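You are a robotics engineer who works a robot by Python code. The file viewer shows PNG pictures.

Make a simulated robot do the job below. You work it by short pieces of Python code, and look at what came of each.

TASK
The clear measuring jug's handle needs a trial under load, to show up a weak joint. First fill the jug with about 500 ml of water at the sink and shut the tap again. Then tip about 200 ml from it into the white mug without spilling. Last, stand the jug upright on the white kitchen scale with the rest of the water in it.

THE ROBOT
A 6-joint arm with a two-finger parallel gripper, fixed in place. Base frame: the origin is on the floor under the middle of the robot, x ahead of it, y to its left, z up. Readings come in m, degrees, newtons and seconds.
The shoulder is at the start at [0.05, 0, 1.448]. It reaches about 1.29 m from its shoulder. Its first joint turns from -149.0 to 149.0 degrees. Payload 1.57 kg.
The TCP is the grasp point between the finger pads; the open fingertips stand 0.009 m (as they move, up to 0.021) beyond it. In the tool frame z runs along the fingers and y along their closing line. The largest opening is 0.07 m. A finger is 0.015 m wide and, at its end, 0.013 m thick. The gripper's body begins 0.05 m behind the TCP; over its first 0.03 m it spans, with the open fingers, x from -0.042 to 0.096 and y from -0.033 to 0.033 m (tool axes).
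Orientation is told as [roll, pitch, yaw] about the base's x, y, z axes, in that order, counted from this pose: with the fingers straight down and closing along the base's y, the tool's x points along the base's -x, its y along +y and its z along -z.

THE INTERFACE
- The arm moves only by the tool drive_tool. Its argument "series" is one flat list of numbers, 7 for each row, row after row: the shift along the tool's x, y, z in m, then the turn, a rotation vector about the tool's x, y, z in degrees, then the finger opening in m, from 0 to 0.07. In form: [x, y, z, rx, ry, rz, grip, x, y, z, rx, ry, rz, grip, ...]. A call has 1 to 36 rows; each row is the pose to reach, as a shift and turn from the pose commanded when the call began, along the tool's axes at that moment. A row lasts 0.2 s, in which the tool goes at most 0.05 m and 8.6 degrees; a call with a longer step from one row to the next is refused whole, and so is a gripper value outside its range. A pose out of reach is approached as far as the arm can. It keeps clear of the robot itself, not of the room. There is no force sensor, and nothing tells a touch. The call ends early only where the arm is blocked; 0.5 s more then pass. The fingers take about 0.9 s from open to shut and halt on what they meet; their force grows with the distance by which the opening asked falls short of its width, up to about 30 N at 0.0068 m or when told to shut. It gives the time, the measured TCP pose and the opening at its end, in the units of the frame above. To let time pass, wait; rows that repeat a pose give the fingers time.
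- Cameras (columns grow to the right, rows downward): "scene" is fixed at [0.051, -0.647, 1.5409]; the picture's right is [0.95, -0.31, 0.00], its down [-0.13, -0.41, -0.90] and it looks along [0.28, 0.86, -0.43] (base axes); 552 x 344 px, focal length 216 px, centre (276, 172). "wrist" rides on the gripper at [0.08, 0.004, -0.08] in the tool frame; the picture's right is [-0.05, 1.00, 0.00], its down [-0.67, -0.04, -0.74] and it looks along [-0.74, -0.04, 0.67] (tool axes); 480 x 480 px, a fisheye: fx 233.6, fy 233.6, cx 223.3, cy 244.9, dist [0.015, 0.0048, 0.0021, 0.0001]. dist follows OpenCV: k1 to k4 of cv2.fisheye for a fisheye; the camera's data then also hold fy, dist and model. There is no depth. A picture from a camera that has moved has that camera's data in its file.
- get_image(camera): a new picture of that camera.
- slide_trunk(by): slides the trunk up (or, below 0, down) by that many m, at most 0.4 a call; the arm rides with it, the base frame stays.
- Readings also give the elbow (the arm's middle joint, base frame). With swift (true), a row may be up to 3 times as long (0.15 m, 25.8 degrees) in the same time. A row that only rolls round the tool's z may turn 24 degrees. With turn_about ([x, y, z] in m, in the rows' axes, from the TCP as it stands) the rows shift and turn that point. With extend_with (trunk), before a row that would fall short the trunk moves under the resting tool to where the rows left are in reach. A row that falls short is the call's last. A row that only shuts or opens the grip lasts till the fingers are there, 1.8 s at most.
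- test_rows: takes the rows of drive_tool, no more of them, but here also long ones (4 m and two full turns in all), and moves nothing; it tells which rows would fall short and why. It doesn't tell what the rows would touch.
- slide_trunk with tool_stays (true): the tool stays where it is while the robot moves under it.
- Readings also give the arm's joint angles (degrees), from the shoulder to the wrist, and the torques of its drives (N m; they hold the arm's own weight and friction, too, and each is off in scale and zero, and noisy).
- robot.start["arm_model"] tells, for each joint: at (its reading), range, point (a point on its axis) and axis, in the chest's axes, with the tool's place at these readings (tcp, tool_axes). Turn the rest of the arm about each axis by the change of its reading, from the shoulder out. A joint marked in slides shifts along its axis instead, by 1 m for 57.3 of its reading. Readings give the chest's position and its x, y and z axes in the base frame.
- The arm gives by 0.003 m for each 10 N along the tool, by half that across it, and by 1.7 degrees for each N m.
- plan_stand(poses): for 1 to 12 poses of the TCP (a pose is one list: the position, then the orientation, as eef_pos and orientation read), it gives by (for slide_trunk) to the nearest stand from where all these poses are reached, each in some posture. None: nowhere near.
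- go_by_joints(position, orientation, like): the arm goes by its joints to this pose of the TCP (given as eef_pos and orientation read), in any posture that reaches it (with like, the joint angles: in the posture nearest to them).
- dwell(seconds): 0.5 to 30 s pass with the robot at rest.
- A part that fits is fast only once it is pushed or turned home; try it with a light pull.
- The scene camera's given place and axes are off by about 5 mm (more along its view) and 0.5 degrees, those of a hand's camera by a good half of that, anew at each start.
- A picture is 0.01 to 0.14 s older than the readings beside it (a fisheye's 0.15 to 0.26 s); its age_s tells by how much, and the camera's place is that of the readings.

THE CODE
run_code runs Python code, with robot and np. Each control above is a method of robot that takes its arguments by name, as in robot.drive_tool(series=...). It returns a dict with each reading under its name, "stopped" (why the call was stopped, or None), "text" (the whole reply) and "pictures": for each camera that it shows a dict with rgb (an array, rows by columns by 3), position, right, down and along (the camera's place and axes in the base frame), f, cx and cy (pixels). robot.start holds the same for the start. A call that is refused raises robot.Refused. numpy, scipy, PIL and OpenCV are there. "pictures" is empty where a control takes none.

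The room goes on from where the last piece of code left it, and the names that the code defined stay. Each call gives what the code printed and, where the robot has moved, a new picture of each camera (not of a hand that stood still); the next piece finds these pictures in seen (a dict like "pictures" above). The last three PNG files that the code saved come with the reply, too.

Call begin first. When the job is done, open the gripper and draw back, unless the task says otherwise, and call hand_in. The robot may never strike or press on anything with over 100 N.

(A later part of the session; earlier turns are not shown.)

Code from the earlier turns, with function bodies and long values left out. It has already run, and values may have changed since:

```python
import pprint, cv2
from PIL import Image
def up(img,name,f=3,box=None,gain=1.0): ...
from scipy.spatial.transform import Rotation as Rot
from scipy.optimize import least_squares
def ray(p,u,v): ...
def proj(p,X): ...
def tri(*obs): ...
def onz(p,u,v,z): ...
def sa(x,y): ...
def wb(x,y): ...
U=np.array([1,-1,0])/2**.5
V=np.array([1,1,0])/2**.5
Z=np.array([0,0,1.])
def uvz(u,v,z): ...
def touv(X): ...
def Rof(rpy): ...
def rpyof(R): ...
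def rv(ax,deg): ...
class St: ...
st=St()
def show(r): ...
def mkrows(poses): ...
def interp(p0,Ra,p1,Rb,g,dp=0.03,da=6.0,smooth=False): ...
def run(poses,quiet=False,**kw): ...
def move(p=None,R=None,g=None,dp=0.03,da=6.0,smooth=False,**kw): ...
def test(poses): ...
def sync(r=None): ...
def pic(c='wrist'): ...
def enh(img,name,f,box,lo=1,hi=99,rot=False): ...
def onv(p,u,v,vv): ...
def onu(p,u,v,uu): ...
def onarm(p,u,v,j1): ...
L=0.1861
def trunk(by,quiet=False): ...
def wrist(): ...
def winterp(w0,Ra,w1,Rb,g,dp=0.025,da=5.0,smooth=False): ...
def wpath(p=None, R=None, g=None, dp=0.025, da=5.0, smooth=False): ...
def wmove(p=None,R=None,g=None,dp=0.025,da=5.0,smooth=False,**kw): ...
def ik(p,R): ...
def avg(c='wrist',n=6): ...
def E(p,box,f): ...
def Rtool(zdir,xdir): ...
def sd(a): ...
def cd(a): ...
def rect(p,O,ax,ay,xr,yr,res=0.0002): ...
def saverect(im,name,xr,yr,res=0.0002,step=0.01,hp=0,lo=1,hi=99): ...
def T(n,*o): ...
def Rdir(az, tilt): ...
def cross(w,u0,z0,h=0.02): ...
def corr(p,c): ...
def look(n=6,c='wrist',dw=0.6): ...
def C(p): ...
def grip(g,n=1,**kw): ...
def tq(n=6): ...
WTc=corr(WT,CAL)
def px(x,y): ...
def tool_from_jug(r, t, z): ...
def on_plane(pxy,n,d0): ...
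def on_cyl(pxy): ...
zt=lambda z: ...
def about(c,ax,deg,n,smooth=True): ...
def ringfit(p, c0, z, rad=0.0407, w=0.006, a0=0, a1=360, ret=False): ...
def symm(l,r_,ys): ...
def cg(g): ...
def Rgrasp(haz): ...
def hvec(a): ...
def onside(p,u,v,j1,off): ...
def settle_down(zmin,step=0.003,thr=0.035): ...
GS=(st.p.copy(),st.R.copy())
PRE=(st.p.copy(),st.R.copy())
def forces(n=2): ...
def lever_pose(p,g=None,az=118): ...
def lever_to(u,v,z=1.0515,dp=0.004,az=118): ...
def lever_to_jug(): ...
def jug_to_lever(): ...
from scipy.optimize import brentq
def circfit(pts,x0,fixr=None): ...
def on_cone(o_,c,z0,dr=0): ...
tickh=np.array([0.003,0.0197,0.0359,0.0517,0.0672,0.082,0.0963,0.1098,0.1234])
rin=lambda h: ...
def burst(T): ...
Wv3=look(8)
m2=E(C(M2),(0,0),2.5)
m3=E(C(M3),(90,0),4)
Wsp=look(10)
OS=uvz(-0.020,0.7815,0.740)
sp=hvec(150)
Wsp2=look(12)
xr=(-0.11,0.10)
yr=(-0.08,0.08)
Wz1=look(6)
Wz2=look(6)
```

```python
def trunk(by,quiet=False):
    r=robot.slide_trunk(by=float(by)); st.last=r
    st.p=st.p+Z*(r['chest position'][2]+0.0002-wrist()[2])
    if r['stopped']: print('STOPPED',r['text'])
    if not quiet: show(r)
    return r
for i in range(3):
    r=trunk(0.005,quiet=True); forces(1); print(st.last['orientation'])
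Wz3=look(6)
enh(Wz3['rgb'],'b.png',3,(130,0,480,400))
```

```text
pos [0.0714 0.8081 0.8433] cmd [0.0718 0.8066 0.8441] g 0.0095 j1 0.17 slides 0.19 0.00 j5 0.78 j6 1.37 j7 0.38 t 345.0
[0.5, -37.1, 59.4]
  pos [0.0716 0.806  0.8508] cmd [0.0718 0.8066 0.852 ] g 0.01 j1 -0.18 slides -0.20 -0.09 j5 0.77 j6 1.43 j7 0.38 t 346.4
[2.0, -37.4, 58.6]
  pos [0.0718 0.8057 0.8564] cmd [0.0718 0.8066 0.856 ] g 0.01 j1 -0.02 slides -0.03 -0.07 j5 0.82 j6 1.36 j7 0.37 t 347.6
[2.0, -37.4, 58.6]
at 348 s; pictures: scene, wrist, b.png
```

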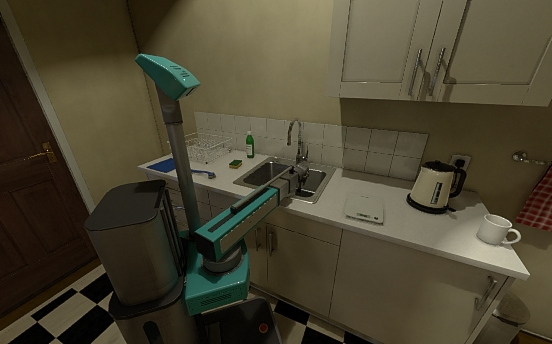

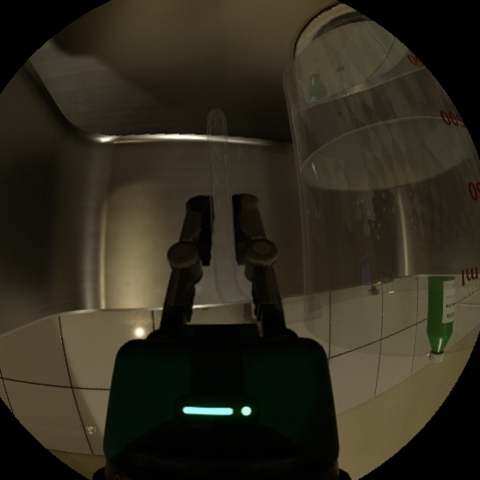

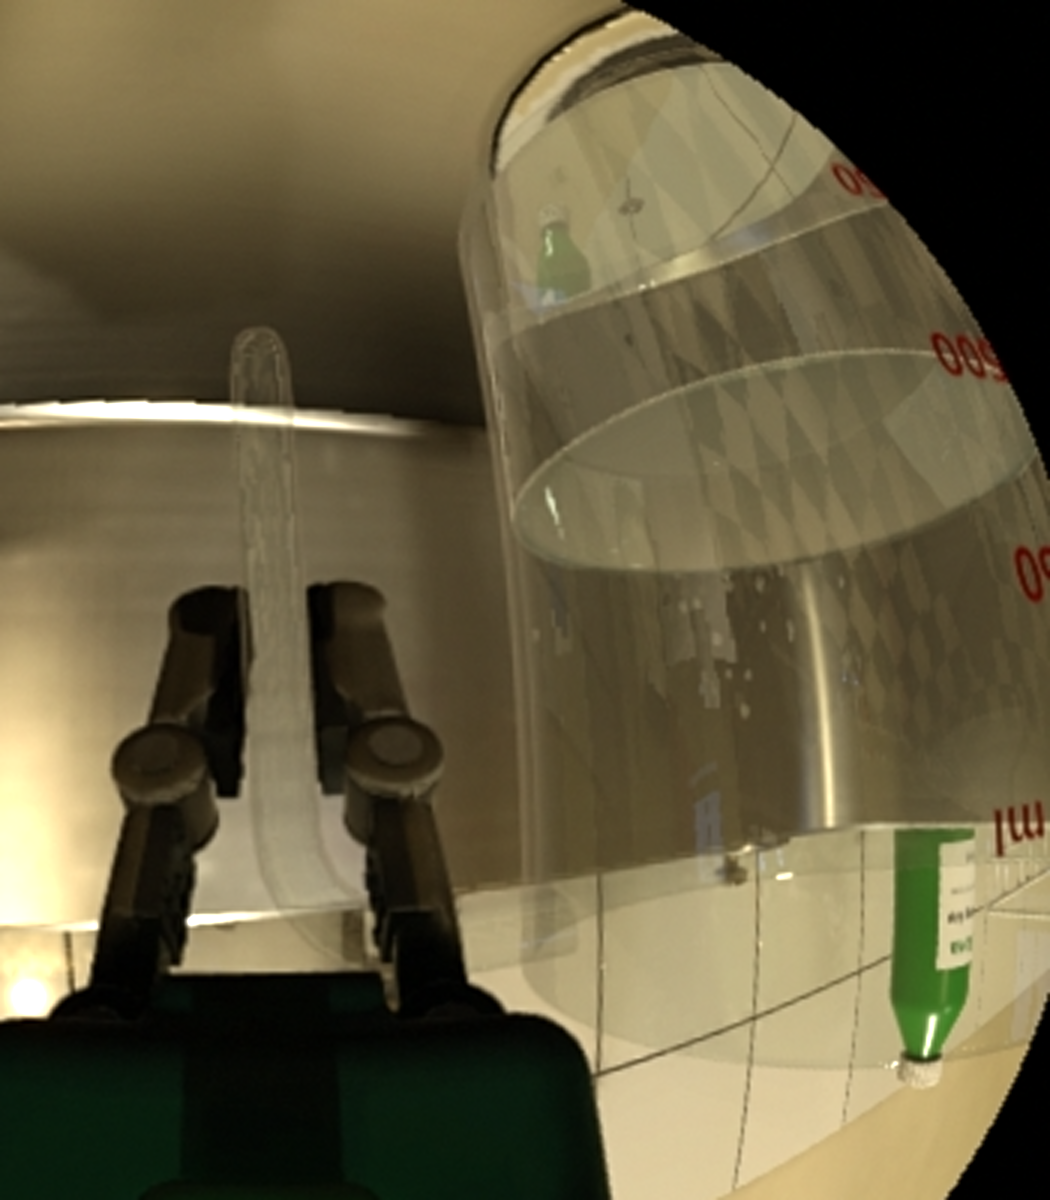

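```python
def redness(p):
    a=p['rgb'].astype(np.float32); return np.clip((a[...,0]-a[...,1]*1.15)/(a.sum(2)+20),0,None)
def labels(p):
    R_=redness(p); out=[]
    for (x0,y0,x1,y1) in [(400,45,440,85),(432,100,475,150),(460,170,480,220),(452,255,480,305)]:
        w=R_[y0:y1,x0:x1]; w=np.clip(w-0.08,0,None); yy,xx=np.mgrid[y0:y1,x0:x1]
        out.append([(w*xx).sum()/(w.sum()+1e-9),(w*yy).sum()/(w.sum()+1e-9)])
    return np.round(out,1).ravel()
for w in (Wz1,Wz2,Wz3): print(labels(w))
Wz4=look(6,dw=8); forces(1); print(labels(Wz4))
```

```text
[424.2  72.4 452.9 129.8 473.  202.1 469.  283.8]
[419.9  67.  451.4 123.5 472.9 194.9 466.8 278. ]
[416.   59.7 453.  117.8 473.8 189.8 469.8 273.8]
  pos [0.0718 0.8057 0.8564] cmd [0.0718 0.8066 0.856 ] g 0.01 j1 0.05 slides 0.00 0.12 j5 0.81 j6 1.33 j7 0.39 t 356.7
[415.   58.4 452.2 116.7 474.3 189.6 470.  273.8]
at 357 s; pictures: scene, wrist
```

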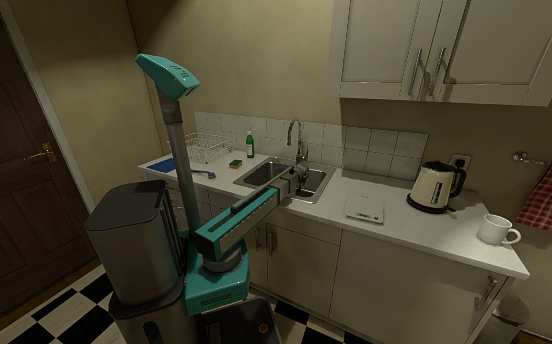

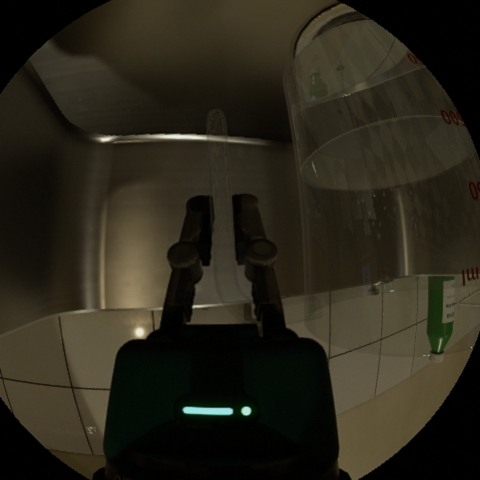

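```python
from scipy.ndimage import gaussian_filter, map_coordinates
JO=uvz(-0.0205,0.782,0.740); JR=np.stack([hvec(150),hvec(240),Z],1)   # jug frame: x spout, z up
def cloud(p):
    q=C(p); R_=redness(p); R_[:,:345]=0; R_[300:]=0
    ys,xs=np.nonzero(R_>0.13); P=[];w=[]
    for y,x in zip(ys,xs):
        try: X=uvz(*on_cone((q,x,y),touv(JO)[:2],0.740))
        except Exception: continue
        P.append(JR.T@(X-JO)); w.append(R_[y,x])
    return np.array(P),np.array(w)
CL,CW=cloud(Wv3); print(CL.shape,CL.min(0),CL.max(0))
GP=np.array([-0.095,0,0.094])  # grasp point in jug frame
RJ0=Wz1['R'].T@JR; TJ0=Wz1['R'].T@(JO+JR@GP-Wz1['tcp']); print(TJ0)
def jugpose(x): # returns R,t of jug frame in tool frame
    R=RJ0@Rot.from_rotvec(np.radians(x[:3])).as_matrix(); return R,TJ0+RJ0@x[3:6]*0.001-R@GP
def track(p,x0=np.zeros(6),name=None,extra=[]):
    R_=np.clip(redness(p)-0.05,0,0.15); R_[:,:380]=0; R_[330:]=0
    yy,xx=np.mgrid[:480,:480]; valid=(p['rgb'].sum(2)>25)&(xx<478)
    from scipy.spatial import cKDTree
    ys,xs=np.nonzero(R_>0.07); Q=np.stack([xs,ys],1).astype(float)
    x=np.array(x0,float)
    for fs in (6,3,1.5,1):
        def f(x):
            R,t=jugpose(x); m=proj(WTc,CL@R.T+t); d,i=cKDTree(m).query(Q)
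            ex=[(proj(WTc,R@a+t)[0]-b)*3 for a,b in extra]
            return np.concatenate([(m[i]-Q).ravel()*0.5,x[3:]/1.0]+ex)
        x=least_squares(f,x,loss='soft_l1',f_scale=fs,diff_step=None,x_scale=1).x
    if name: overlay(p,x,name)
    return x,np.sqrt(np.mean(f(x)[:2*len(Q)]**2))*2
def rout(h,a=180): 
    return 0.0495+0.071*h+0.0135*np.clip((h-0.11)/0.036,0,1)**1.5*np.exp(-((np.array(a)+180)%360-180)**2/2/17**2)
def jugwire():
    a=np.arange(0,360,3.); W=[np.stack([rout(h,a)*cd(a),rout(h,a)*sd(a),h+0*a],1) for h in (0.004,0.146)]
    W.append(np.array([[-0.0935,0,0.031],[-0.095,0,0.094],[-0.059,0.0,0.141]]))
    return np.concatenate(W)
def overlay(p,x,name,f=3,more=None):
    R,t=jugpose(x); im=cv2.resize(np.clip(p['rgb']*2.0,0,255).astype(np.uint8),None,fx=f,fy=f,interpolation=cv2.INTER_CUBIC)
    for P,col in ((CL,(0,255,0)),(jugwire(),(0,120,255))):
        for a,b in proj(WTc,P@R.T+t): cv2.circle(im,(int((a+.5)*f),int((b+.5)*f)),1,col,-1)
    if more is not None:
        for a,b in more: cv2.circle(im,(int((a+.5)*f),int((b+.5)*f)),1,(255,0,255),-1)
    Image.fromarray(im[:400*f,130*f:]).save(name)
x1=track(Wz1,name='a.png');print(x1)
x4=track(Wz4,[0,3,0,0,0,0],name='b.png');print(x4)
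```

```text
(317, 3) [-0.0205  0.0498  0.0348] [0.0224 0.0584 0.1263]
[-0.001   0.0003  0.0002]
(array([ 1.882 ,  0.9316, -2.581 , -0.0548,  3.2161, -2.658 ]), np.float64(1.3021765758448023))
(array([ 2.3911,  4.3832,  0.8928,  2.2124,  0.5529, -1.7333]), np.float64(1.1491459229128245))
at 357 s; pictures: a.png, b.png
```

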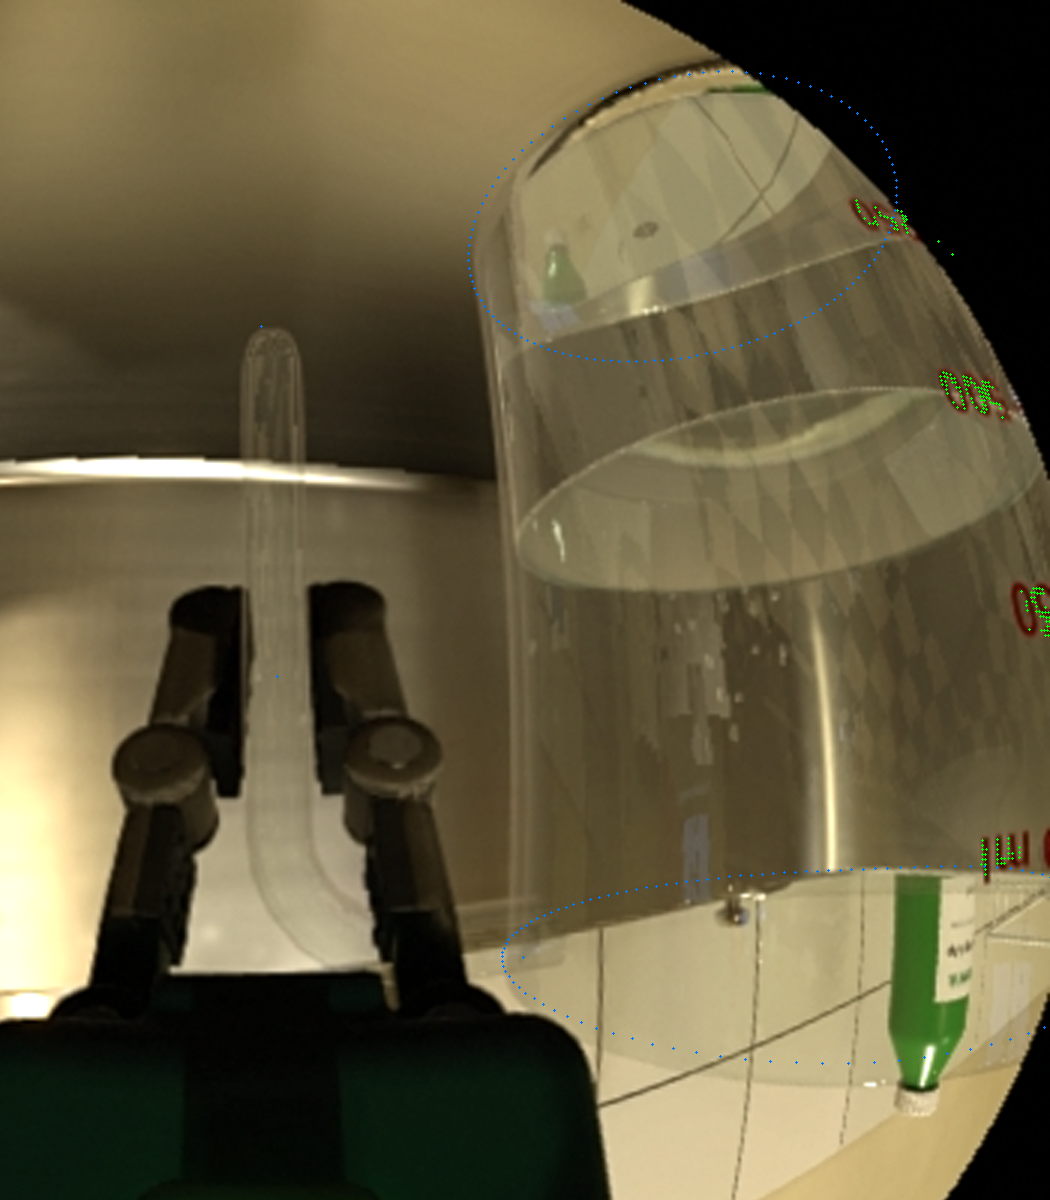

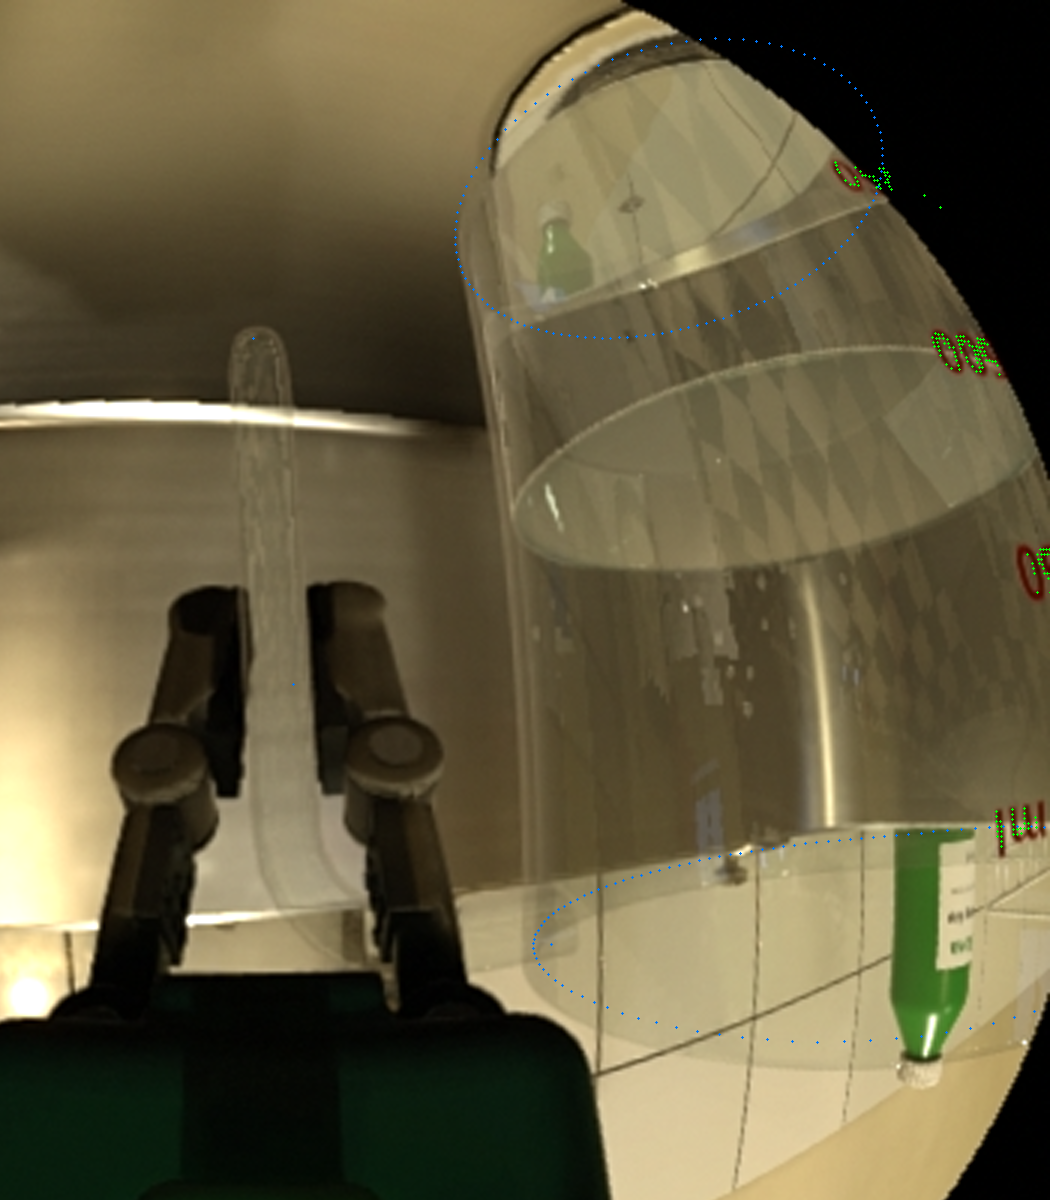

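```python
def cloud_ref(p):
    q=C(p); R_=redness(p); R_[:,:380]=0; R_[330:]=0
    ys,xs=np.nonzero(R_>0.12); P=[]
    for y,x in zip(ys,xs):
        try: X=uvz(*on_cone((q,x,y),touv(JO)[:2],0.740))
        except Exception: continue
        P.append(JR.T@(X-JO))
    return np.array(P)
CLv=CL.copy()
overlay(Wz1,np.zeros(6),'a.png')
def p3(x,y): return np.array([130+(x+.5)/3-.5,(y+.5)/3-.5])
R,t=jugpose(np.zeros(6))
def jug_on_plane(pxy,n,d0,x=np.zeros(6)):
    R,t=jugpose(x); oo,d=ray(WTc,*pxy); oo=R.T@(oo-t); d=R.T@d; n=np.array(n,float); return oo+d*(d0-oo@n)/(d@n)
print('handle end',jug_on_plane(p3(271,329),[0,1,0],0.008))
for h in (0.146,0.148,0.150):
    print(h,[round(np.hypot(*jug_on_plane(p3(*a),[0,0,1],h)[:2]),4) for a in [(620,1057),(750,1080),(860,1086),(1020,1078),(900,876),(700,895)]])
```

```text
handle end [-0.0928  0.008   0.0315]
0.146 [np.float64(0.059), np.float64(0.0583), np.float64(0.0589), np.float64(0.0627), np.float64(0.0905), np.float64(0.0748)]
0.148 [np.float64(0.0552), np.float64(0.0539), np.float64(0.0545), np.float64(0.0592), np.float64(0.1028), np.float64(0.0859)]
0.15 [np.float64(0.0517), np.float64(0.0494), np.float64(0.0502), np.float64(0.056), np.float64(0.1151), np.float64(0.097)]
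at 357 s; pictures: a.png
```

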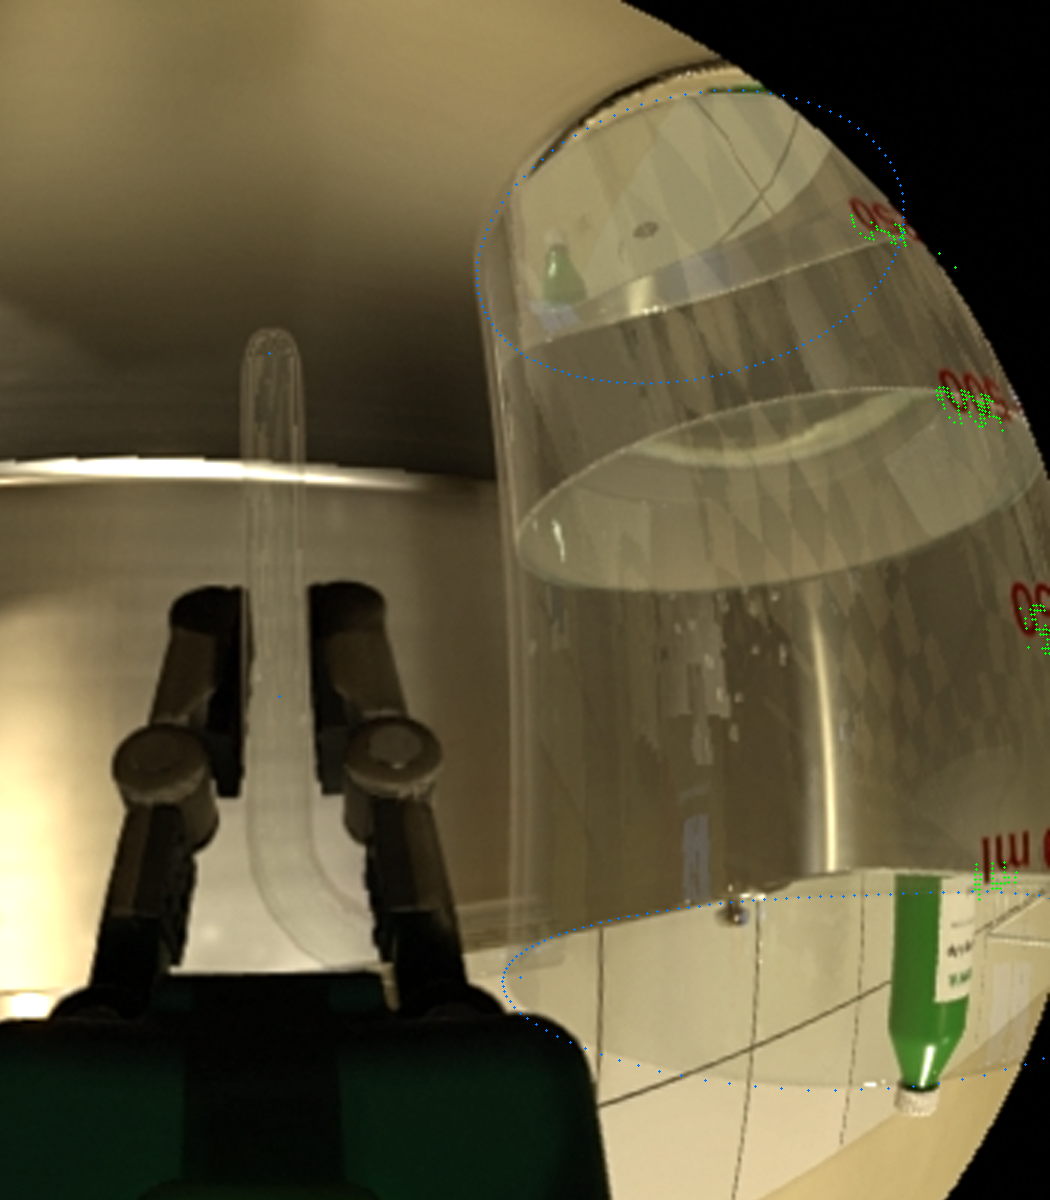

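```python
TJ0=Wz1['R'].T@(JO-Z*0.002+JR@GP-Wz1['tcp'])
def jug_on_cone(pxy,x=np.zeros(6)):
    R,t=jugpose(x); oo,d=ray(WTc,*pxy); oo=R.T@(oo-t); d=R.T@d
    F=lambda s_:np.hypot(*(oo+d*s_)[:2])-(0.0495+0.071*(oo+d*s_)[2])
    ts=np.arange(0.01,0.3,0.001); i=np.argmax([F(s_)<0 for s_ in ts]); return oo+d*brentq(F,ts[i-1],ts[i])
R_=np.clip(redness(Wz1)-0.05,0,0.15); R_[:,:380]=0; R_[330:]=0
CL=np.array([jug_on_cone((x,y)) for y,x in zip(*np.nonzero(R_>0.07))]); print(CL.shape)
HE=jug_on_plane(p3(271,329),[0,1,0],0.008); print(HE)
for h in (0.146,0.147,0.148):
    print(h,[round(np.hypot(*jug_on_plane(p3(*a),[0,0,1],h)[:2]),4) for a in [(620,1057),(750,1080),(860,1086),(1020,1078)]])
x4=track(Wz4,[0,3,0,0,0,0],name='b.png',extra=[(HE,p3(259,327))]);print(x4)
x2=track(Wz2,[0,2,0,0,0,0],extra=[(HE,p3(265,328))]);print(x2)
# retained volume against tilt
gx=np.arange(-0.06,0.076,0.001); gy=np.arange(-0.06,0.0605,0.001); gz=np.arange(0.0035,0.147,0.001)
GX,GY,GZ=np.meshgrid(gx,gy,gz,indexing='ij')
A_=np.degrees(np.arctan2(GY,GX)); inside=np.hypot(GX,GY)<rin(GZ)+(rout(GZ,A_)-rout(GZ,180))
IP=np.stack([GX[inside],GY[inside],GZ[inside]],1); print('cap',len(IP)/1000,[ (IP[:,2]<h).sum()/1000 for h in tickh])
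for lipr in (0.069,0.056):
    print([(th,int(((IP-[lipr,0,0.147])@np.array([-sd(th),0,cd(th)])<0).sum()/1000)) for th in range(44,76,2)])
```

```text
(521, 3)
[-0.0928  0.008   0.0335]
0.146 [np.float64(0.0629), np.float64(0.0628), np.float64(0.0633), np.float64(0.0663)]
0.147 [np.float64(0.0609), np.float64(0.0605), np.float64(0.0611), np.float64(0.0645)]
0.148 [np.float64(0.059), np.float64(0.0583), np.float64(0.0589), np.float64(0.0627)]
(array([ 0.1209,  1.9641,  2.3178,  0.3677, -0.3016, -0.7861]), np.float64(0.34526770674138324))
(array([-0.7879,  0.7175,  0.8085, -0.2502, -0.1297, -0.8993]), np.float64(0.45482800367207943))
cap 1223.904 [np.float64(0.0), np.float64(125.141), np.float64(247.289), np.float64(373.609), np.float64(495.944), np.float64(622.127), np.float64(743.449), np.float64(868.223), np.float64(987.804)]
[(44, 622), (46, 582), (48, 540), (50, 495), (52, 447), (54, 399), (56, 351), (58, 306), (60, 262), (62, 221), (64, 183), (66, 148), (68, 116), (70, 87), (72, 61), (74, 39)]
[(44, 736), (46, 703), (48, 668), (50, 632), (52, 592), (54, 549), (56, 504), (58, 458), (60, 413), (62, 369), (64, 326), (66, 285), (68, 246), (70, 209), (72, 174), (74, 141)]
at 357 s; pictures: b.png
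```

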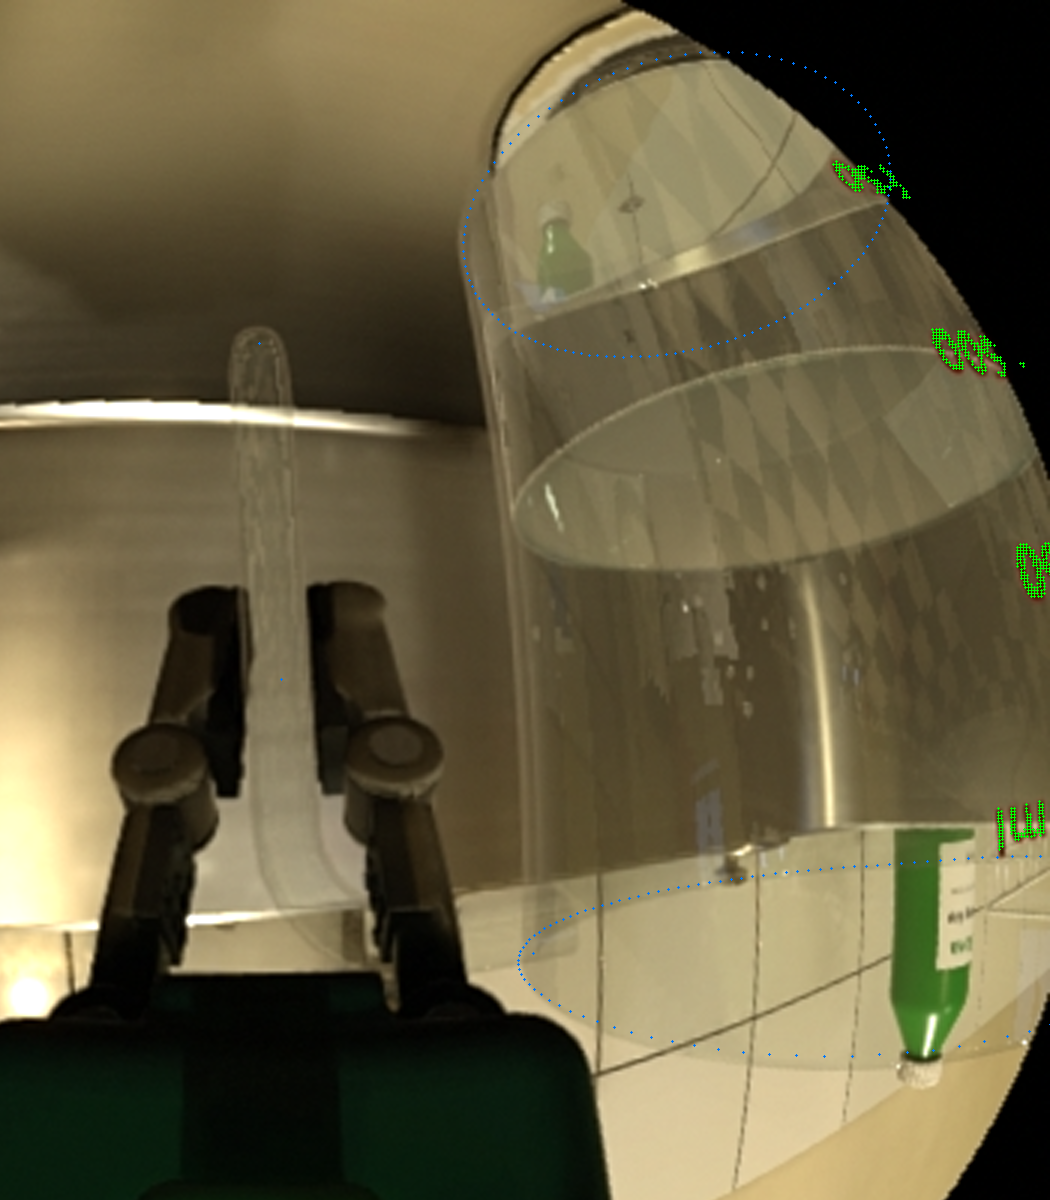

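```python
XJ=x4[0].copy(); LIP=np.array([0.072,0,0.1465])
MC=uvz(0.9617,0.585,1.006)
print('mug handle tip',touv(onz(*m3(368,47),0.985)),touv(onz(*m2(428,435),0.975)))
def tool_for(sig,th,lip,x=None):
    R,t=jugpose(XJ if x is None else x); Rt=rv(Z,sig)@rv([0,1,0],th)@R.T
    return lip-Rt@(R@LIP+t),Rt
hh=np.arange(0,0.147,0.003); aa=np.arange(0,360,4.)
JS=np.array([[rout(h,a)*cd(a),rout(h,a)*sd(a),h] for h in hh for a in aa])
mh=U*cd(-27)+V*sd(-27)
MS=np.array([MC+0.04*hvec(a)-Z*dz for a in range(0,360,4) for dz in np.arange(0,0.09,0.004)]+[MC+0.0365*hvec(a) for a in range(0,360,4)]+[MC+mh*r_+np.cross(Z,mh)*w_+Z*dz for r_,dz in [(0.045,-0.008),(0.055,-0.006),(0.065,-0.009),(0.074,-0.017),(0.08,-0.03)] for w_ in (-0.008,0,0.008)])
from scipy.spatial import cKDTree
MT=cKDTree(MS)
def clearance(p,Rt,x=None):
    R,t=jugpose(XJ if x is None else x); P=(JS@R.T+t)@Rt.T+p
    return MT.query(P)[0].min(),P[:,2].min()
for sig in (60,76,90):
    print(sig)
    for th in (30,40,45,50,55,60,66):
        p,Rt=tool_for(sig,th,MC-hvec(sig)*0.012); dz=1.222-(p-L*Rt[:,2])[2]; p=p+Z*dz
        print('  ',th,'lip above rim %.3f'%dz,np.round(clearance(p,Rt),3),ik(p,Rt)[0],touv(p))
r=trunk(0.08); r=trunk(1.040-st.p[2]); Wz5=look(4); print(labels(Wz5)); forces(1)
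```

```text
mug handle tip [1.0218 0.5444 0.985 ] [1.0269 0.5458 0.975 ]
60
   30 lip above rim 0.045 [0.014 0.936] [ 18.919   0.94  -34.982 -58.655  14.75    1.222] [1.0077 0.4086 1.0918]
   40 lip above rim 0.031 [0.013 0.939] [ 17.07    0.947 -44.812 -61.431  14.843   1.222] [1.0052 0.4178 1.1061]
   45 lip above rim 0.026 [0.013 0.944] [ 16.106   0.95  -49.572 -62.925  14.622   1.222] [1.0035 0.4242 1.1145]
   50 lip above rim 0.022 [0.013 0.951] [ 15.127   0.955 -54.231 -64.461  14.205   1.222] [1.0014 0.4318 1.1239]
   55 lip above rim 0.019 [0.014 0.96 ] [ 14.142   0.959 -58.794 -66.013  13.586   1.222] [0.9991 0.4404 1.1339]
   60 lip above rim 0.019 [0.016 0.971] [ 13.158   0.964 -63.268 -67.554  12.765   1.222] [0.9965 0.4501 1.1446]
   66 lip above rim 0.020 [0.02  0.987] [ 11.991   0.97  -68.534 -69.352  11.514   1.222] [0.9931 0.4629 1.1583]
76
   30 lip above rim 0.045 [0.01  0.936] [ 20.886   0.97  -23.572 -49.77   -4.582   1.222] [1.0545 0.4281 1.0918]
   40 lip above rim 0.031 [0.012 0.939] [ 19.055   0.967 -35.296 -49.762  -1.831   1.222] [1.0496 0.4363 1.1061]
   45 lip above rim 0.026 [0.013 0.944] [ 18.085   0.965 -41.129 -50.048  -0.514   1.222] [1.0461 0.442  1.1145]
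   50 lip above rim 0.022 [0.013 0.951] [ 17.089   0.964 -46.894 -50.515   0.698   1.222] [1.0421 0.4487 1.1239]
   55 lip above rim 0.019 [0.014 0.96 ] [ 16.076   0.964 -52.562 -51.141   1.764   1.222] [1.0375 0.4563 1.1339]
   60 lip above rim 0.019 [0.016 0.971] [ 15.053   0.963 -58.112 -51.904   2.65    1.222] [1.0324 0.4649 1.1446]
   66 lip above rim 0.020 [0.02  0.987] [ 13.825   0.963 -64.595 -52.959   3.443   1.222] [1.0255 0.4763 1.1583]
90
   30 lip above rim 0.045 [0.002 0.936] [ 22.051   1.003 -10.185 -45.313 -24.292   1.222] [1.0897 0.4552 1.0918]
   40 lip above rim 0.031 [0.004 0.939] [ 20.385   0.992 -22.226 -42.303 -20.531   1.222] [1.0829 0.462  1.1061]
   45 lip above rim 0.026 [0.005 0.944] [ 19.492   0.986 -28.652 -41.147 -18.22    1.222] [1.0782 0.4667 1.1145]
   50 lip above rim 0.022 [0.008 0.951] [ 18.567   0.981 -35.295 -40.254 -15.694   1.222] [1.0727 0.4722 1.1239]
   55 lip above rim 0.019 [0.011 0.96 ] [ 17.616   0.976 -42.092 -39.636 -13.028   1.222] [1.0664 0.4785 1.1339]
   60 lip above rim 0.019 [0.015 0.971] [ 16.648   0.971 -48.97  -39.294 -10.309   1.222] [1.0593 0.4856 1.1446]
   66 lip above rim 0.020 [0.02  0.987] [ 15.474   0.965 -57.222 -39.236  -7.099   1.222] [1.05   0.4949 1.1583]
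t 358.2 pos [0.6217, 0.5194, 0.935] uv [0.0723 0.8069 0.935 ] ori [1.9, -37.2, 58.6] g 0.01 stopped None
   q [-39.0, 0.0, 5.4, 5.3, 16.4, -55.9, -25.3] tau [-0.34, 0.0, -0.27, -0.26, 0.83, 1.45, 0.37] chest z 1.0843
t 360.0 pos [0.6209, 0.5195, 1.0396] uv [0.0717 0.8064 1.0396] ori [1.9, -37.3, 58.6] g 0.01 stopped None
   q [-39.1, 0.0, 5.4, 5.3, 16.5, -55.9, -25.3] tau [0.53, 0.02, -0.32, -0.28, 0.86, 1.32, 0.33] chest z 1.1876
[412.6  56.5 451.2 115.6 475.5 189.5 470.1 275.8]
  pos [0.0722 0.8063 1.0397] cmd [0.0718 0.8066 1.0392] g 0.01 j1 -0.03 slides -0.32 0.25 j5 0.81 j6 1.34 j7 0.39 t 361.1
at 361 s; pictures: scene, wrist
```

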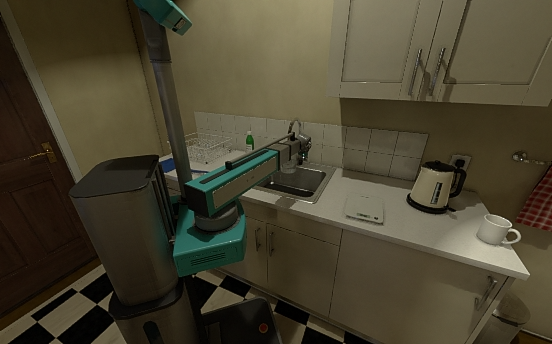

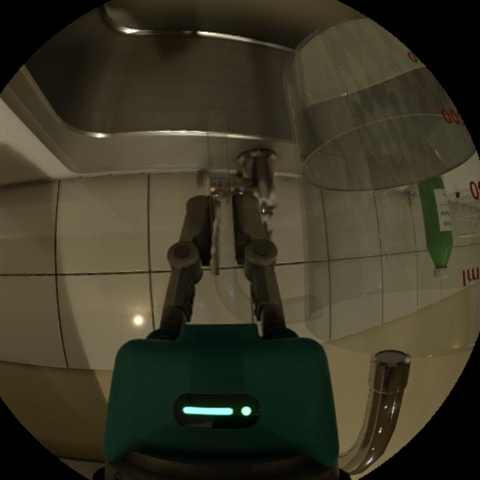

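```python
Wz5=look(10,dw=0.5)
enh(np.concatenate([Wz1['rgb'][95:335,185:275],Wz4['rgb'][95:335,185:275],Wz5['rgb'][95:335,185:275]],1),'a.png',5,(0,0,270,240))
x5=track(Wz5,XJ,name='b.png');print(x5)
```

```text
(array([-0.1627,  1.5529,  2.3303, -0.179 ,  0.3184, -0.9024]), np.float64(0.37399479743104097))
at 362 s; pictures: scene, wrist, a.png, b.png
```

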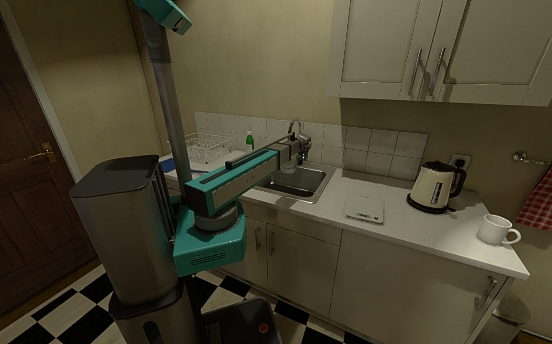

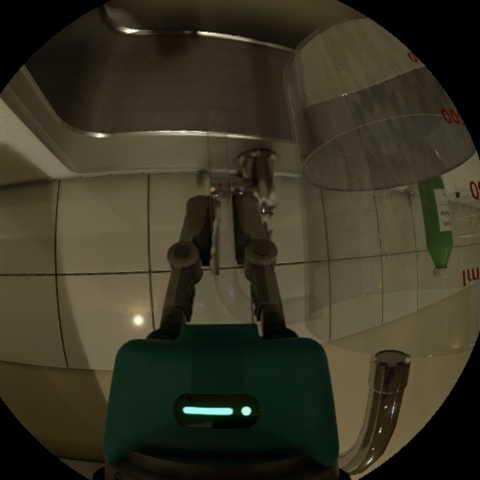

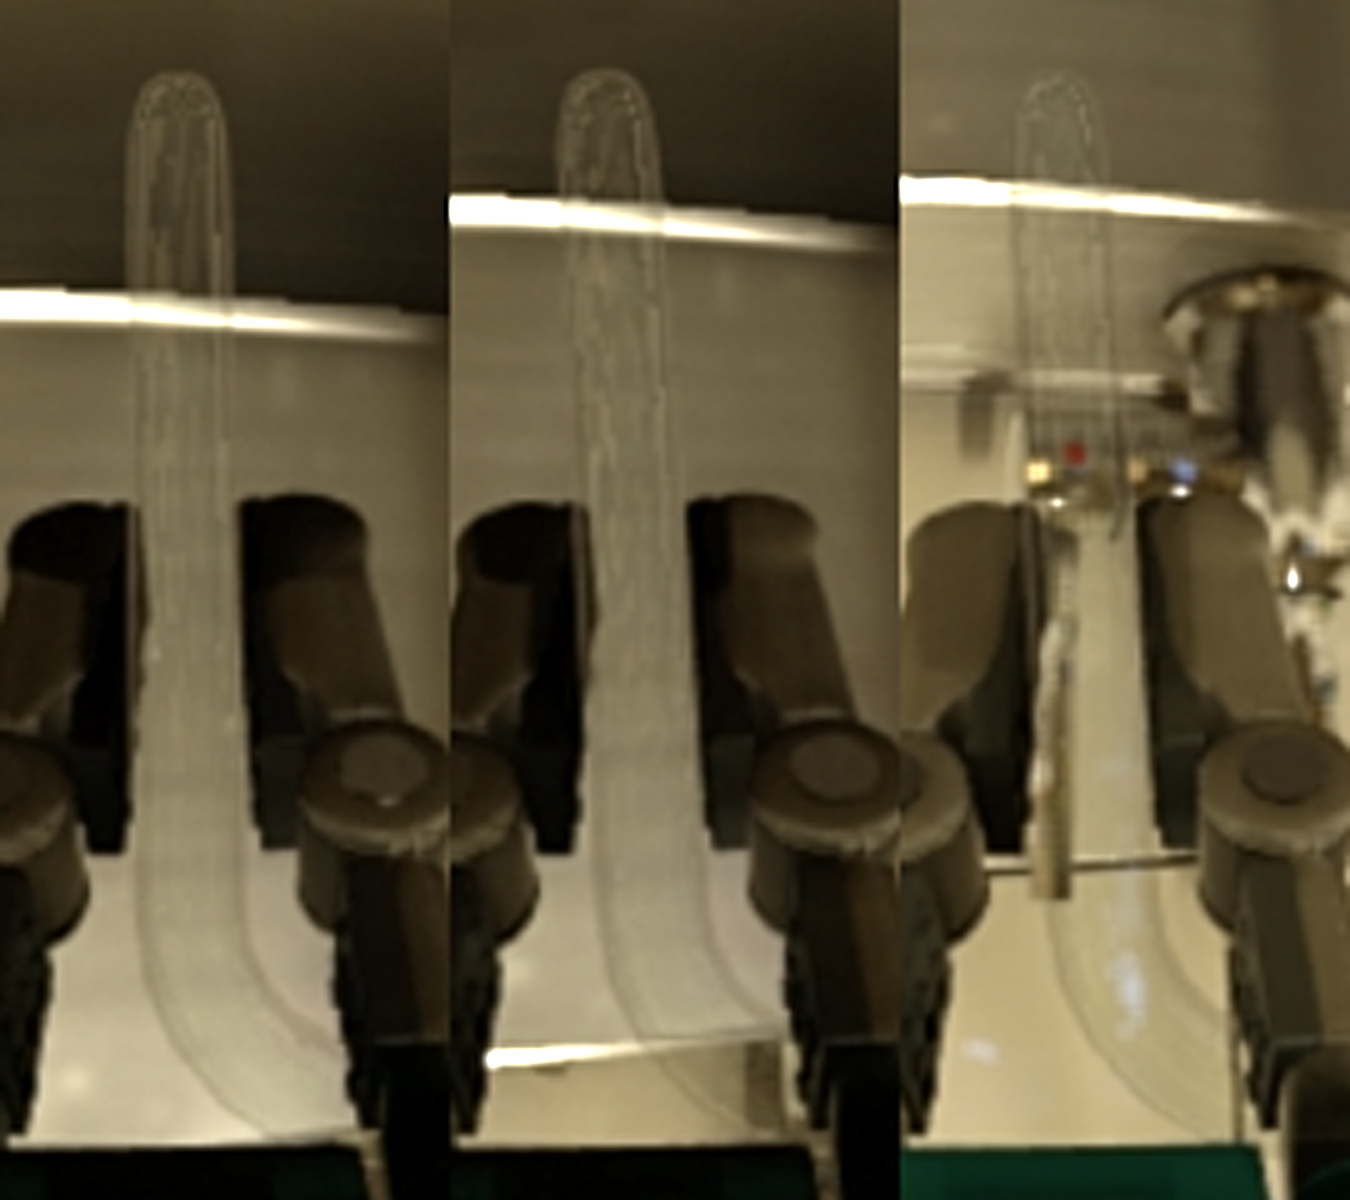

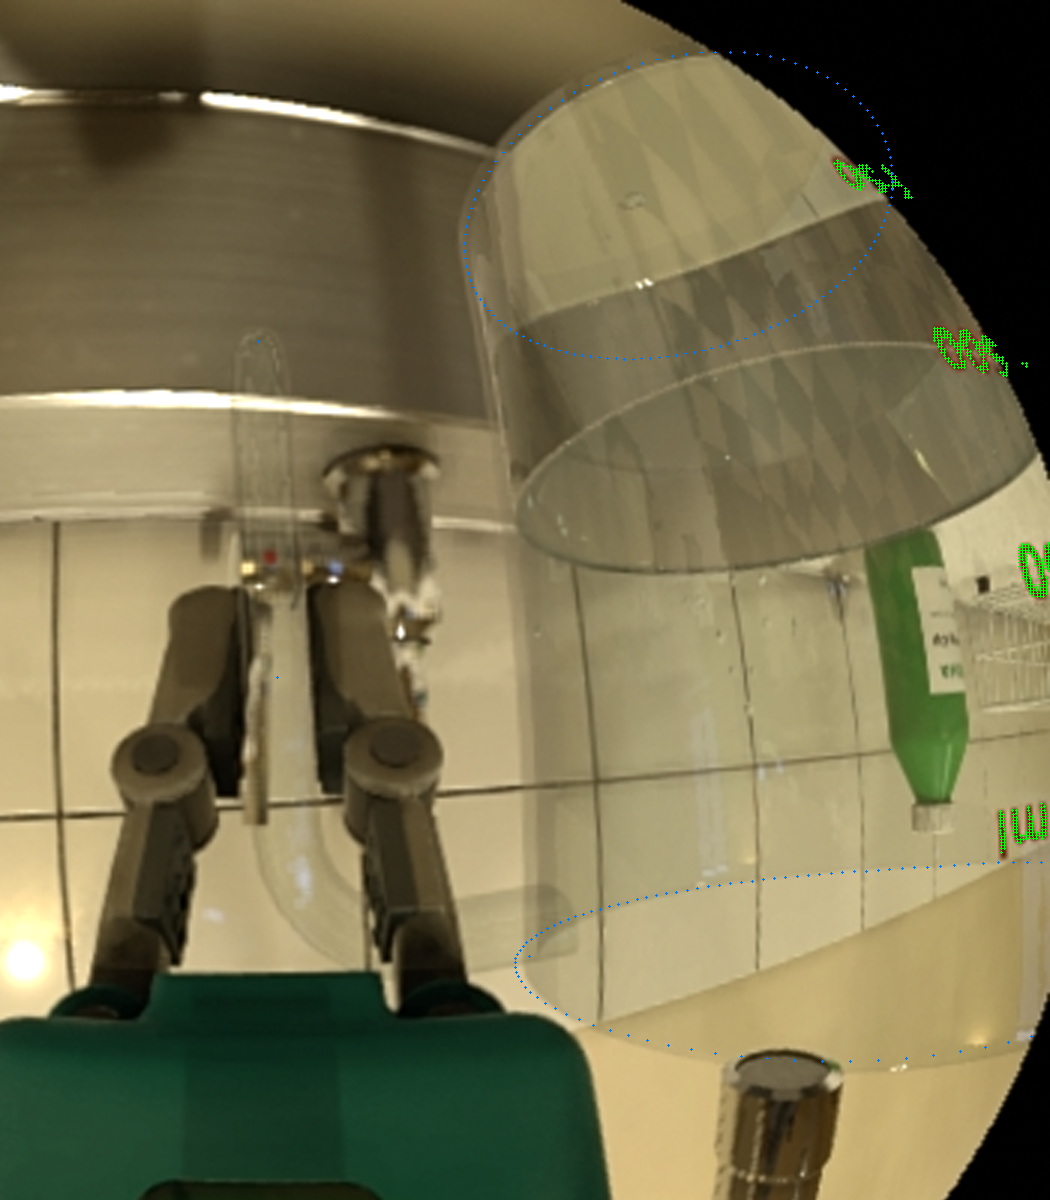

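```python
def water_fit(p,pix,x):
    R,t=jugpose(x); n=R.T@(p['R'].T@Z)   # world up in jug frame
    def curve(d):
        a=np.arange(0,360,1.); hs=np.full(a.shape,0.06)
        # solve n.(r cos, r sin, h)=d on inner cone
        k=n[0]*cd(a)+n[1]*sd(a); h=(d-0.0478*k)/(n[2]+0.053*k)
        P=np.stack([rin(h)*cd(a),rin(h)*sd(a),h],1); P=P[(h>0.003)&(h<0.15)]
        return proj(WTc,P@R.T+t)
    def cost(d): return np.mean(cKDTree(curve(d)).query(pix)[0]**2)
    ds=np.arange(-0.03,0.09,0.0002); cs=[cost(d) if len(curve(d))>10 else 1e9 for d in ds]; d=ds[np.argmin(cs)]
    return (IP@n<d).sum()/1000*1.008,np.sqrt(min(cs)),d,n,curve(d)
pix=np.array([p3(*a) for a in [(518,510),(550,455),(620,405),(700,368),(800,347),(900,342),(560,555),(680,572),(800,560),(950,514),(1020,470)]])
XJ=np.array([0,1.8,2.3,0.1,0,-0.8])
for xx in (x5[0],x4[0],XJ): print(water_fit(Wz5,pix,xx)[:4])
r=wmove(uvz(0.22,0.68,0),Rgrasp(-45),dp=0.02,da=3,smooth=True)
r=trunk(1.27-wrist()[2])
SIG=70
p,Rt=tool_for(SIG,2,MC-hvec(SIG)*0.06)
w0=wrist();w1=p-L*Rt[:,2];w1[2]=w0[2]; Rm=st.R@Rot.from_rotvec(Rot.from_matrix(st.R.T@Rt).as_rotvec()/2).as_matrix()
P=winterp(w0,st.R,(w0+w1)/2,Rm,0.0,0.02,3,True); print(len(P)); r=run(P)
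Wm1=look(4); print(track(Wm1,XJ))
```

```text
(np.float64(491.74372800000003), np.float64(1.1381222367051829), np.float64(0.06599999999999942), array([-0.0275, -0.0075,  0.9996]))
(np.float64(495.264672), np.float64(1.286941011150813), np.float64(0.06639999999999942), array([-0.0346, -0.0024,  0.9994]))
(np.float64(493.537968), np.float64(1.2244962015746732), np.float64(0.06619999999999943), array([-0.0317, -0.0046,  0.9995]))
t 364.8 pos [0.6366, 0.3243, 1.0401] uv [0.2208 0.6795 1.0401] ori [2.0, -36.7, 43.9] g 0.01 stopped None
   q [-25.5, 0.0, 2.5, 2.4, 15.4, -56.2, -23.8] tau [0.19, 0.01, 0.18, 0.24, 0.76, 1.23, 0.34] chest z 1.19
t 366.3 pos [0.6369, 0.3248, 1.1235] uv [0.2207 0.68   1.1235] ori [2.1, -37.1, 43.8] g 0.01 stopped None
   q [-25.4, 0.0, 2.4, 2.3, 15.8, -55.8, -24.0] tau [0.27, 0.0, 0.26, -0.12, 0.84, 1.47, 0.36] chest z 1.2709
31
t 373.3 pos [0.8425, -0.0721, 1.1214] uv [0.6467 0.5448 1.1214] ori [2.3, -36.8, 9.7] g 0.01 stopped None
   q [8.3, 0.0, 6.1, 6.0, 15.5, -56.1, -23.6] tau [-0.19, 0.02, -0.24, 0.19, 0.74, 1.32, 0.41] chest z 1.2718
(array([1.1501, 3.1117, 2.5785, 0.3313, 0.128 , 0.2455]), np.float64(0.4082859215383423))
at 374 s; pictures: scene, wrist
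```

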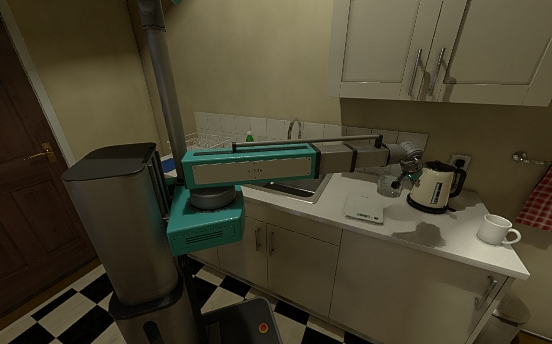

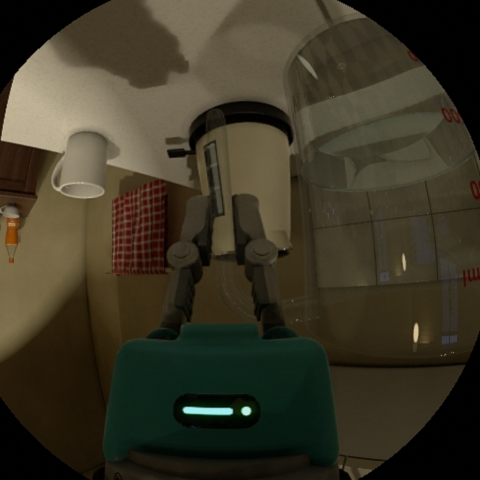

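```python
w0=wrist();w1[2]=w0[2]
P=winterp(w0,st.R,w1,Rt,0.0,0.02,3,True); print(len(P),min(clearance(a,b)[0] for a,b,c in P)); r=run(P)
Wm2=look(8,dw=1.0); xm=track(Wm2,XJ,name='b.png'); print(xm); forces(1)
Sm=avg('scene',6); enh(Sm['rgb'],'a.png',8,(430,150,552,290))
```

```text
31 0.018467403286121897
t 380.5 pos [1.0147, -0.4828, 1.1211] uv [1.0589 0.3761 1.1211] ori [2.0, -36.6, -23.6] g 0.01 stopped None
   q [27.3, 0.0, 14.0, 13.9, 5.2, -53.6, -6.0] tau [-0.32, 0.0, -0.25, -0.25, 0.58, 1.72, 0.35] chest z 1.2716
(array([ 0.8935,  2.7308,  2.6559,  0.1124,  0.2917, -0.1192]), np.float64(0.4524318718144069))
  pos [1.0588 0.3762 1.1211] cmd [1.0576 0.377  1.1226] g 0.01 j1 0.07 slides -0.20 0.16 j5 0.55 j6 1.66 j7 0.37 t 382.0
at 382 s; pictures: scene, wrist, b.png, a.png
```

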